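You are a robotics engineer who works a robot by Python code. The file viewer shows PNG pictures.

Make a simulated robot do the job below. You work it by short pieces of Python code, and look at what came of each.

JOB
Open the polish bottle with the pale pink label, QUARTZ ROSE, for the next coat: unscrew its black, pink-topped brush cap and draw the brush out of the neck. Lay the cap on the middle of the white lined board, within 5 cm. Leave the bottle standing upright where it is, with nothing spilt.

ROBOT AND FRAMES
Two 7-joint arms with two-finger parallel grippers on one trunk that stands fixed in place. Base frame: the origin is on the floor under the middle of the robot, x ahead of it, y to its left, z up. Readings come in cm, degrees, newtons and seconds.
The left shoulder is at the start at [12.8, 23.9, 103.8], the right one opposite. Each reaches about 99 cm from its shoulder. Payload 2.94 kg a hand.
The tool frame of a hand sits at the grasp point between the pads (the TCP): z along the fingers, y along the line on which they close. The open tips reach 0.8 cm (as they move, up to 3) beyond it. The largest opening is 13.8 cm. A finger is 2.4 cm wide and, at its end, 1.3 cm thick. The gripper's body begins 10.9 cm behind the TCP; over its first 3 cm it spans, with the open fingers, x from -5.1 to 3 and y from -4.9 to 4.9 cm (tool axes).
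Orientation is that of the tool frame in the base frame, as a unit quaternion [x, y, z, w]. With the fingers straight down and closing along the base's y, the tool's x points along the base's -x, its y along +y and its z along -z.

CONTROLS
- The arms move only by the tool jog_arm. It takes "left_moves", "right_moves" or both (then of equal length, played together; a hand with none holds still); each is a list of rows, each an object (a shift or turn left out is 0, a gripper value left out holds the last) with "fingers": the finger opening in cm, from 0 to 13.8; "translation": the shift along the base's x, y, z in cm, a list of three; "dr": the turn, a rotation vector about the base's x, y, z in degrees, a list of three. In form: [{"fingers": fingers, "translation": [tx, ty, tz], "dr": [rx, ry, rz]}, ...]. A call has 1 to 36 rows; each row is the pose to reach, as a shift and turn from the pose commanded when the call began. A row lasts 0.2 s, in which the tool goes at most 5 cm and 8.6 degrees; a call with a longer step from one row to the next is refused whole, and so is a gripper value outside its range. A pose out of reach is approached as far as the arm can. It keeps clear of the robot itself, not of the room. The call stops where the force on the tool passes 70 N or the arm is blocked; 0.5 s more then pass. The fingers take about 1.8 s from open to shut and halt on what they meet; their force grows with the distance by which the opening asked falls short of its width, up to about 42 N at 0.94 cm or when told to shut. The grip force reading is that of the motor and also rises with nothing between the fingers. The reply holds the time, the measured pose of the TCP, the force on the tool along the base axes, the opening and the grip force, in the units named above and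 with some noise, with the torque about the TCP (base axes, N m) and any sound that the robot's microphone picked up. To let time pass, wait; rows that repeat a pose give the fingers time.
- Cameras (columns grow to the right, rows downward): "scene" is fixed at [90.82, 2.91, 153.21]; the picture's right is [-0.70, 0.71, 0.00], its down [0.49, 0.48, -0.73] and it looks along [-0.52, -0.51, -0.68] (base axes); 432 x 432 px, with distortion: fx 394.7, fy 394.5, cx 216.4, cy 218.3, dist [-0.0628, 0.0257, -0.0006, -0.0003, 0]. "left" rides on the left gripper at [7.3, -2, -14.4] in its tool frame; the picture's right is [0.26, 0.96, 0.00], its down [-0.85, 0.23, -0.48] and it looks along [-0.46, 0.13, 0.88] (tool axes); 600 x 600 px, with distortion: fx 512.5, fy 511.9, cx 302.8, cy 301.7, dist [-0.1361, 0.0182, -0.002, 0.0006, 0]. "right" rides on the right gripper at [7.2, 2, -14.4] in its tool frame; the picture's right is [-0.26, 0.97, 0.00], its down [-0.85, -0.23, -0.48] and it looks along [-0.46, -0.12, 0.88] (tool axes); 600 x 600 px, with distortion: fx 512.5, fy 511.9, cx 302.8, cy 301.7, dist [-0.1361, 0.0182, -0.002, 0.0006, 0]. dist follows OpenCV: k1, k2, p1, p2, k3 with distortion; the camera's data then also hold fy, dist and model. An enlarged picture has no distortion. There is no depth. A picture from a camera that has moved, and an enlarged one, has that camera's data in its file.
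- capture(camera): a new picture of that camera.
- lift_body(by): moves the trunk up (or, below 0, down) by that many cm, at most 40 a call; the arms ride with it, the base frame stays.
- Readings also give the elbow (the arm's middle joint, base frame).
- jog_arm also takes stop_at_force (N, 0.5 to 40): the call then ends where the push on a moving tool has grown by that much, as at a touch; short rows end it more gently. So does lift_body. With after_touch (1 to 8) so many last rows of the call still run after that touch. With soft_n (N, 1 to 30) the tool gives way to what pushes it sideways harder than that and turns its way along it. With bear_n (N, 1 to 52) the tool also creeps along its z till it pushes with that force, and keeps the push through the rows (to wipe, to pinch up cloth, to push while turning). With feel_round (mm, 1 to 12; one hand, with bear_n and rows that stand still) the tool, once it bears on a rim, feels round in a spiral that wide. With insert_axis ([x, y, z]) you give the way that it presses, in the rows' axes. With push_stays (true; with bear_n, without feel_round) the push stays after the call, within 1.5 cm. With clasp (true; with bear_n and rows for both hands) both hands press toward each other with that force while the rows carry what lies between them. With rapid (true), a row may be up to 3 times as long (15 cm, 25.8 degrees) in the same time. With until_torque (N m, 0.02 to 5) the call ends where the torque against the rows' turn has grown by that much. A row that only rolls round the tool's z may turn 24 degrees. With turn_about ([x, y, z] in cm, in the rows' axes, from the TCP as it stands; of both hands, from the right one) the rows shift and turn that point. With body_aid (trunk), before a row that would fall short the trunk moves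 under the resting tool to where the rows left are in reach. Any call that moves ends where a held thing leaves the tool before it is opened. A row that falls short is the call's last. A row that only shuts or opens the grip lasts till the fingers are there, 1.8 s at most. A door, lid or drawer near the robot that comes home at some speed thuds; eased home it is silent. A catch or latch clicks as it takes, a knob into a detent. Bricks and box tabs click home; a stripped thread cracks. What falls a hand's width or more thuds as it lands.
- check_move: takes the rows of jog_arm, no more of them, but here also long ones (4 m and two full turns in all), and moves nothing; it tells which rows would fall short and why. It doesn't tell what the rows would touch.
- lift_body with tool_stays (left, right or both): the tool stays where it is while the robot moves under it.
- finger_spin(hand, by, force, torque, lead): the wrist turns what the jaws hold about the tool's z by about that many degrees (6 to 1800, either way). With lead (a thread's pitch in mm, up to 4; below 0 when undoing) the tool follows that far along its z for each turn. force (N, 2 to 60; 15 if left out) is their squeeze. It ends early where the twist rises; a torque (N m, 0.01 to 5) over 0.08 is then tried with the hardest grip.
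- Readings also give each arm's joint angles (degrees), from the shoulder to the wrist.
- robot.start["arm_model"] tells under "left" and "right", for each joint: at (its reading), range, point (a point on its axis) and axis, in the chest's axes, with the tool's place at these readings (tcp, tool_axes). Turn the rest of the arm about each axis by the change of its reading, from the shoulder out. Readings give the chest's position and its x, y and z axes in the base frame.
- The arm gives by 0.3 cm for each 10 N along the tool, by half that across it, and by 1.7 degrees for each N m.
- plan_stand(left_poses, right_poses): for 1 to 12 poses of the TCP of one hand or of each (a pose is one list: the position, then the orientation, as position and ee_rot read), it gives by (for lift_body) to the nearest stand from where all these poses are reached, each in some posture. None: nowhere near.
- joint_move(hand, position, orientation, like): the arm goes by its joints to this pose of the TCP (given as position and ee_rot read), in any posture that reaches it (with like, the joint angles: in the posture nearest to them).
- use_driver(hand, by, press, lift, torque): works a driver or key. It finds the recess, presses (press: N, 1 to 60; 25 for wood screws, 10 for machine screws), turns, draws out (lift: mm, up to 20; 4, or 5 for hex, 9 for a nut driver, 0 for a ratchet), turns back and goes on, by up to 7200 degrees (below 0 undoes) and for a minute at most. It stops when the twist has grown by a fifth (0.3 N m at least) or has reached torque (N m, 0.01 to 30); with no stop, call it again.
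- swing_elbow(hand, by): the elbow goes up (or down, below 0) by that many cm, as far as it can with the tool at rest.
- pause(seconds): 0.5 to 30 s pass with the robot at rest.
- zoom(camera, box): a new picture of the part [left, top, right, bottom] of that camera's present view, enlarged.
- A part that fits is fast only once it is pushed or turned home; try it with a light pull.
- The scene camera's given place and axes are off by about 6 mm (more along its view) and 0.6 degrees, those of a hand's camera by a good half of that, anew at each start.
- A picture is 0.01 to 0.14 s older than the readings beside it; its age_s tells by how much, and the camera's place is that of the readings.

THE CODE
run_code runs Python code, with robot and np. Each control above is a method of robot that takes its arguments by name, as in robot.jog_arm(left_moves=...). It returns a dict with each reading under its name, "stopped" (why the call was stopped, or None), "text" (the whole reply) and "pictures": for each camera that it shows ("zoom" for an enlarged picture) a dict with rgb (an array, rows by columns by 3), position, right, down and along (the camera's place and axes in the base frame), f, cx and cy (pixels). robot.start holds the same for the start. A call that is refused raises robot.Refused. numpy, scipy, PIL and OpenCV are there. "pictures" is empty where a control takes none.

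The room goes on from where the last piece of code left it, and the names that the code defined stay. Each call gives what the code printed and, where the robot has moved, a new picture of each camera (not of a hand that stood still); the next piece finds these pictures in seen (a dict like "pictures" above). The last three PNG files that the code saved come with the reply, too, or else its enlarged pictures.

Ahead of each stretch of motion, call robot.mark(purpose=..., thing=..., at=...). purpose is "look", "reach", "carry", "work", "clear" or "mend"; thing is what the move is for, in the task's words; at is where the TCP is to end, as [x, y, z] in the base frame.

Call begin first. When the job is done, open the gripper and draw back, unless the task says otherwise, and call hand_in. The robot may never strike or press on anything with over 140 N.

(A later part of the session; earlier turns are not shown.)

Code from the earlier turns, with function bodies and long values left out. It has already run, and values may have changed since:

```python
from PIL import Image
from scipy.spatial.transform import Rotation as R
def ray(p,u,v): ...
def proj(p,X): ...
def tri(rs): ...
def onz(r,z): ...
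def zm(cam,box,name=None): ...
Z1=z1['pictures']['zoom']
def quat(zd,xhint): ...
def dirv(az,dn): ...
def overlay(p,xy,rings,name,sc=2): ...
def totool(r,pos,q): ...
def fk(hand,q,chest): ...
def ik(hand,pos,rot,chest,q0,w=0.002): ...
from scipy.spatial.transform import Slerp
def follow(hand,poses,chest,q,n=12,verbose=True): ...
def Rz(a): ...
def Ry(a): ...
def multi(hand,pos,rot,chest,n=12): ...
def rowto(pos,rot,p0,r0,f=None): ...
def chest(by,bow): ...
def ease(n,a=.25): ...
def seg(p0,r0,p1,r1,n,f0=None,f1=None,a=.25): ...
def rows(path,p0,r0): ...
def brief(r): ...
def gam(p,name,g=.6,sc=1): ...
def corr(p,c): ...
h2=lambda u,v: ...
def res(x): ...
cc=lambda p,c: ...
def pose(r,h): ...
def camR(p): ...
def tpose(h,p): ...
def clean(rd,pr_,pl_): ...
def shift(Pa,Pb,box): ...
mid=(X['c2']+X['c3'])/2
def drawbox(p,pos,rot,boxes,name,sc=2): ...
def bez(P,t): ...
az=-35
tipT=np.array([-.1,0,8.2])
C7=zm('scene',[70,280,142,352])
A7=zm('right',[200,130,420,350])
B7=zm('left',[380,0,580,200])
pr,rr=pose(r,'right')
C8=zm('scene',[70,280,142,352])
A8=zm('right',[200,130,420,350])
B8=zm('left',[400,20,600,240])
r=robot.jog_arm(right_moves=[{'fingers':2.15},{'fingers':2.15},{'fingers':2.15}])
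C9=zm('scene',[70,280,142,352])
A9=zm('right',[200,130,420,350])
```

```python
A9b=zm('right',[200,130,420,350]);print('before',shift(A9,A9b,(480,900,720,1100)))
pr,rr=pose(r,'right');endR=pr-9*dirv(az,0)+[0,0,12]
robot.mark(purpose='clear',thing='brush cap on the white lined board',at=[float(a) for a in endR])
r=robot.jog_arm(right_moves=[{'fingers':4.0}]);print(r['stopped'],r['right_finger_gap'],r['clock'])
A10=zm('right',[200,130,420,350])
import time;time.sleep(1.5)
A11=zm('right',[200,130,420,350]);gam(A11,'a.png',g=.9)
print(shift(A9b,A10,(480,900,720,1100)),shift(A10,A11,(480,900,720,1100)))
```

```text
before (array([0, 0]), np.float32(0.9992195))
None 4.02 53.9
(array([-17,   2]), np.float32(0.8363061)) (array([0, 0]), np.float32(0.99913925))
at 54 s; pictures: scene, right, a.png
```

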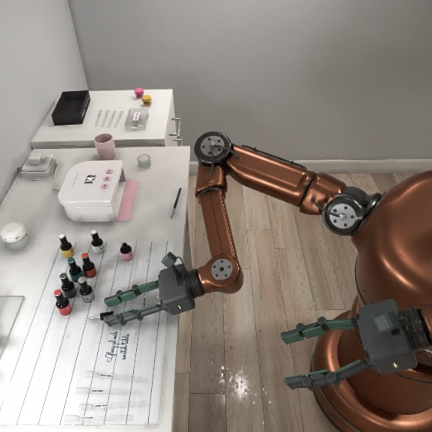

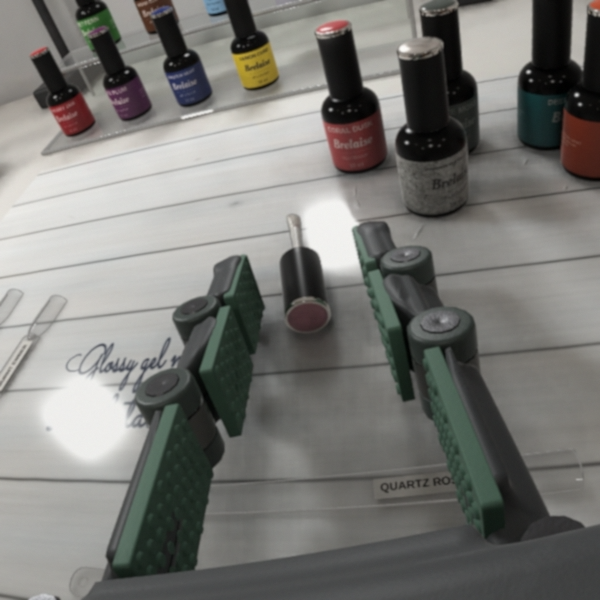

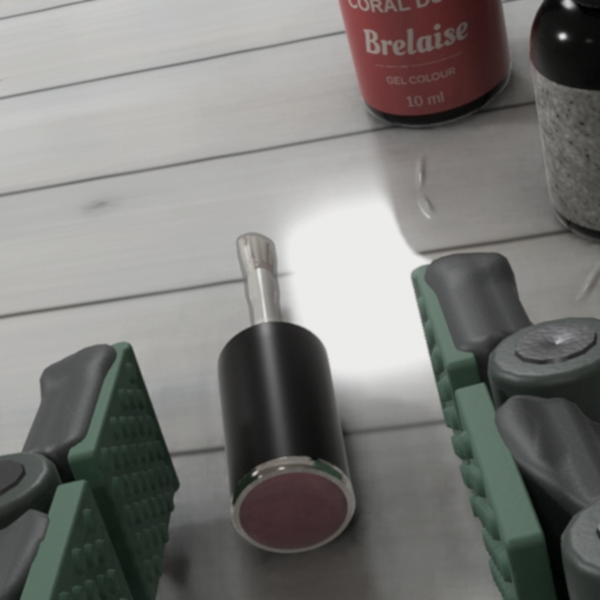

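```python
endR=pr-7*dirv(az,0)+[0,0,14];RE=quat(dirv(az,35),[0,0,1]);sl=Slerp([0,1],R.concatenate([rr,RE]))
PR=[(bez([pr,pr+[0,0,7]-dirv(az,0),endR],t),sl(min(1,t*t)),4+3*t) for t in ease(10,.4)]
RM=rows(PR,pr,rr);c=robot.check_move(right_moves=RM);print(c['text'])
if 'every row' in c['text']:
    robot.mark(purpose='clear',thing='brush cap on the white lined board',at=[float(a) for a in endR])
    r=robot.jog_arm(right_moves=RM);brief(r)
    Za=zm('scene',[70,280,142,352]);time.sleep(2)
    Zb=zm('scene',[70,280,142,352]);gam(Zb,'c.png',sc=2,g=.9);print(shift(Za,Zb,(340,350,560,500)))
    Z9=zm('scene',[0,216,216,432]);overlay(cc(Z9,'s'),mid[:2],[(75.1,5),(75.1,.1)],'a.png',2)
    Z10=zm('scene',[40,215,150,325]);Image.fromarray(np.hstack([Z1['rgb'],Z10['rgb']])).save('b.png')
```

```text
every row is in reach
stopped: None
clock: 56.6
left_position: [58.03, -10.03, 90.93]
left_ee_rot: [0.791, -0.352, 0.458, 0.204]
left_ft_force: [-0.5, 0.8, 0.4]
left_torque: [-0.01, -0.02, 0.01]
left_finger_gap: 6.96
left_grasp_force: 0.0
left_joint angles: [130.5, 61.2, -70.3, 126.9, -112.1, 55.1, 65.5]
left_elbow: [48.15, 40.83, 106.66]
right_position: [64.54, -45.55, 91.48]
right_ee_rot: [0.846, -0.264, 0.442, 0.138]
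right_ft_force: [0.6, 0.1, 0.4]
right_torque: [0.01, 0.0, 0.01]
right_finger_gap: 7.07
right_grasp_force: 0.0
right_joint angles: [66.4, 113.8, -26.8, 142.5, 60.9, -87.1, -84.4]
right_elbow: [22.07, -58.88, 103.2]
right joints allow a turn about the tool's z of: [250.0, -90.0]
trunk travel left (down, up): [-6.6, 66.8]
chest position: [13.9, 0.04, 89.43]
chest axes: [[0.9237, 0.0001, -0.3832], [0.0, 1.0, 0.0002], [0.3832, -0.0002, 0.9237]]
(array([0, 0]), np.float32(0.9999158))
at 57 s; pictures: scene, right, c.png, a.png, b.png
```

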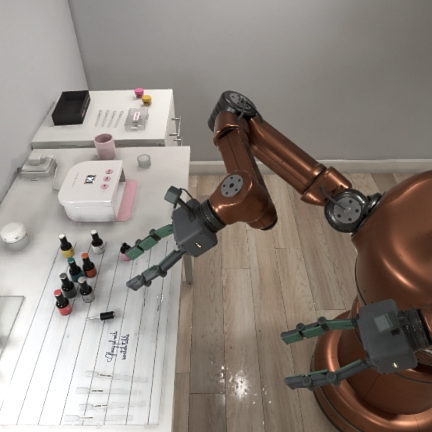

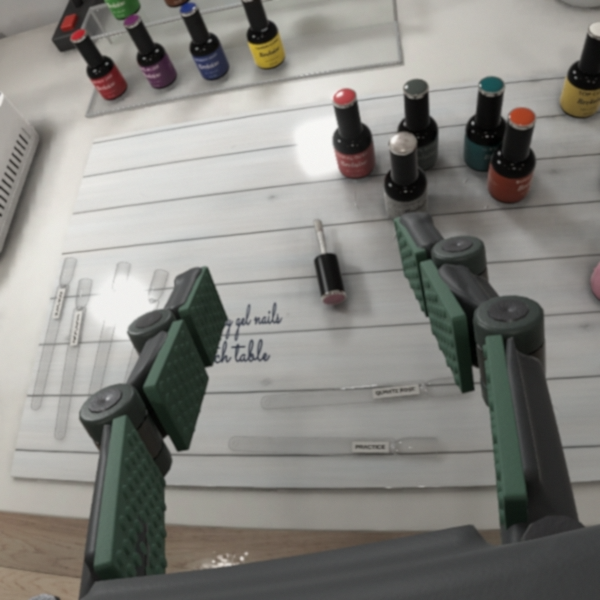

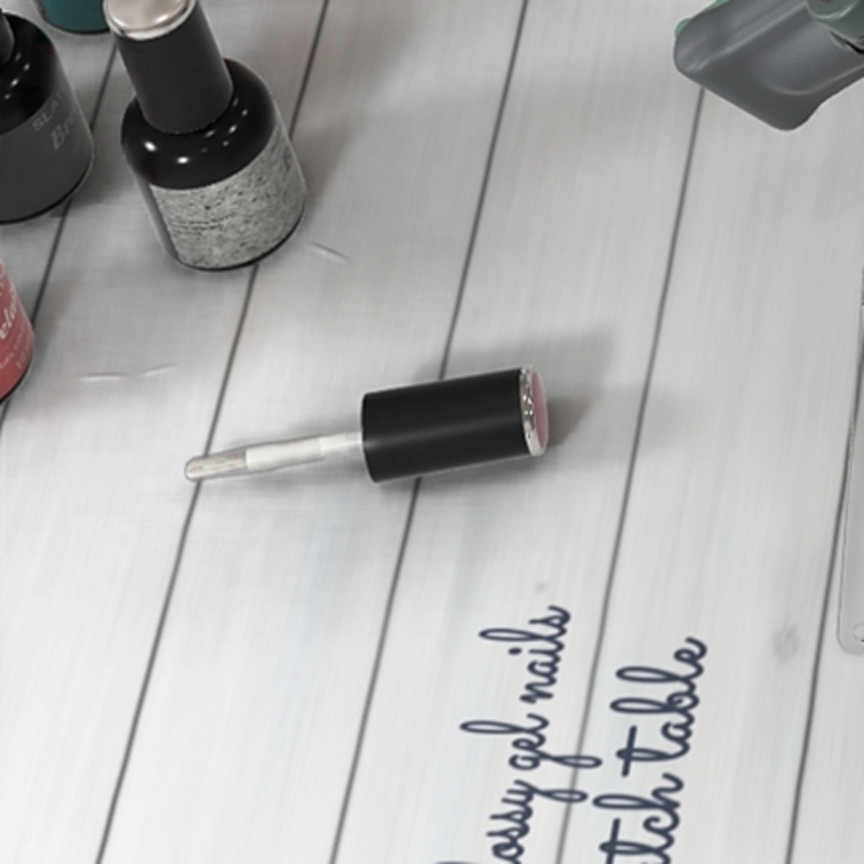

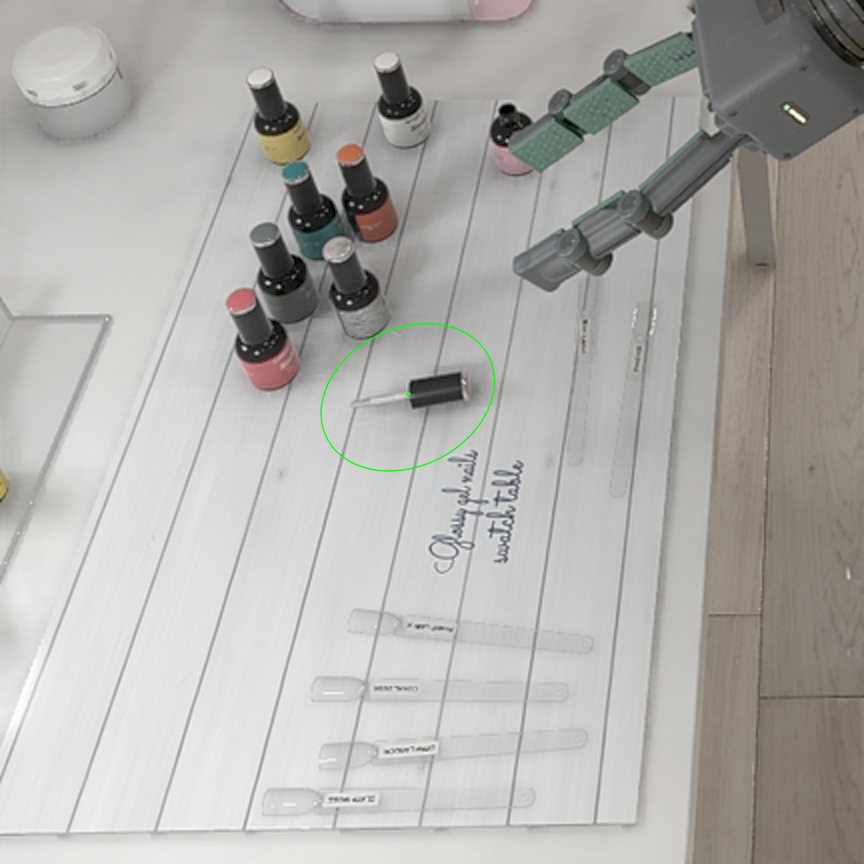

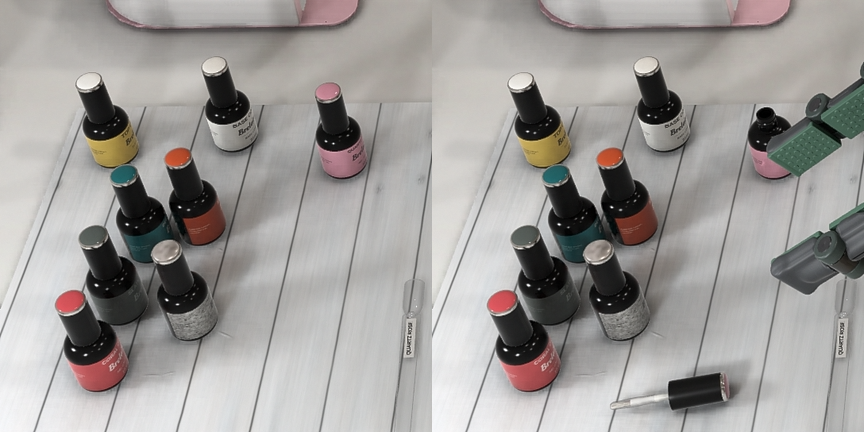

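Request:
hand_in()

```text
Handed in.
```

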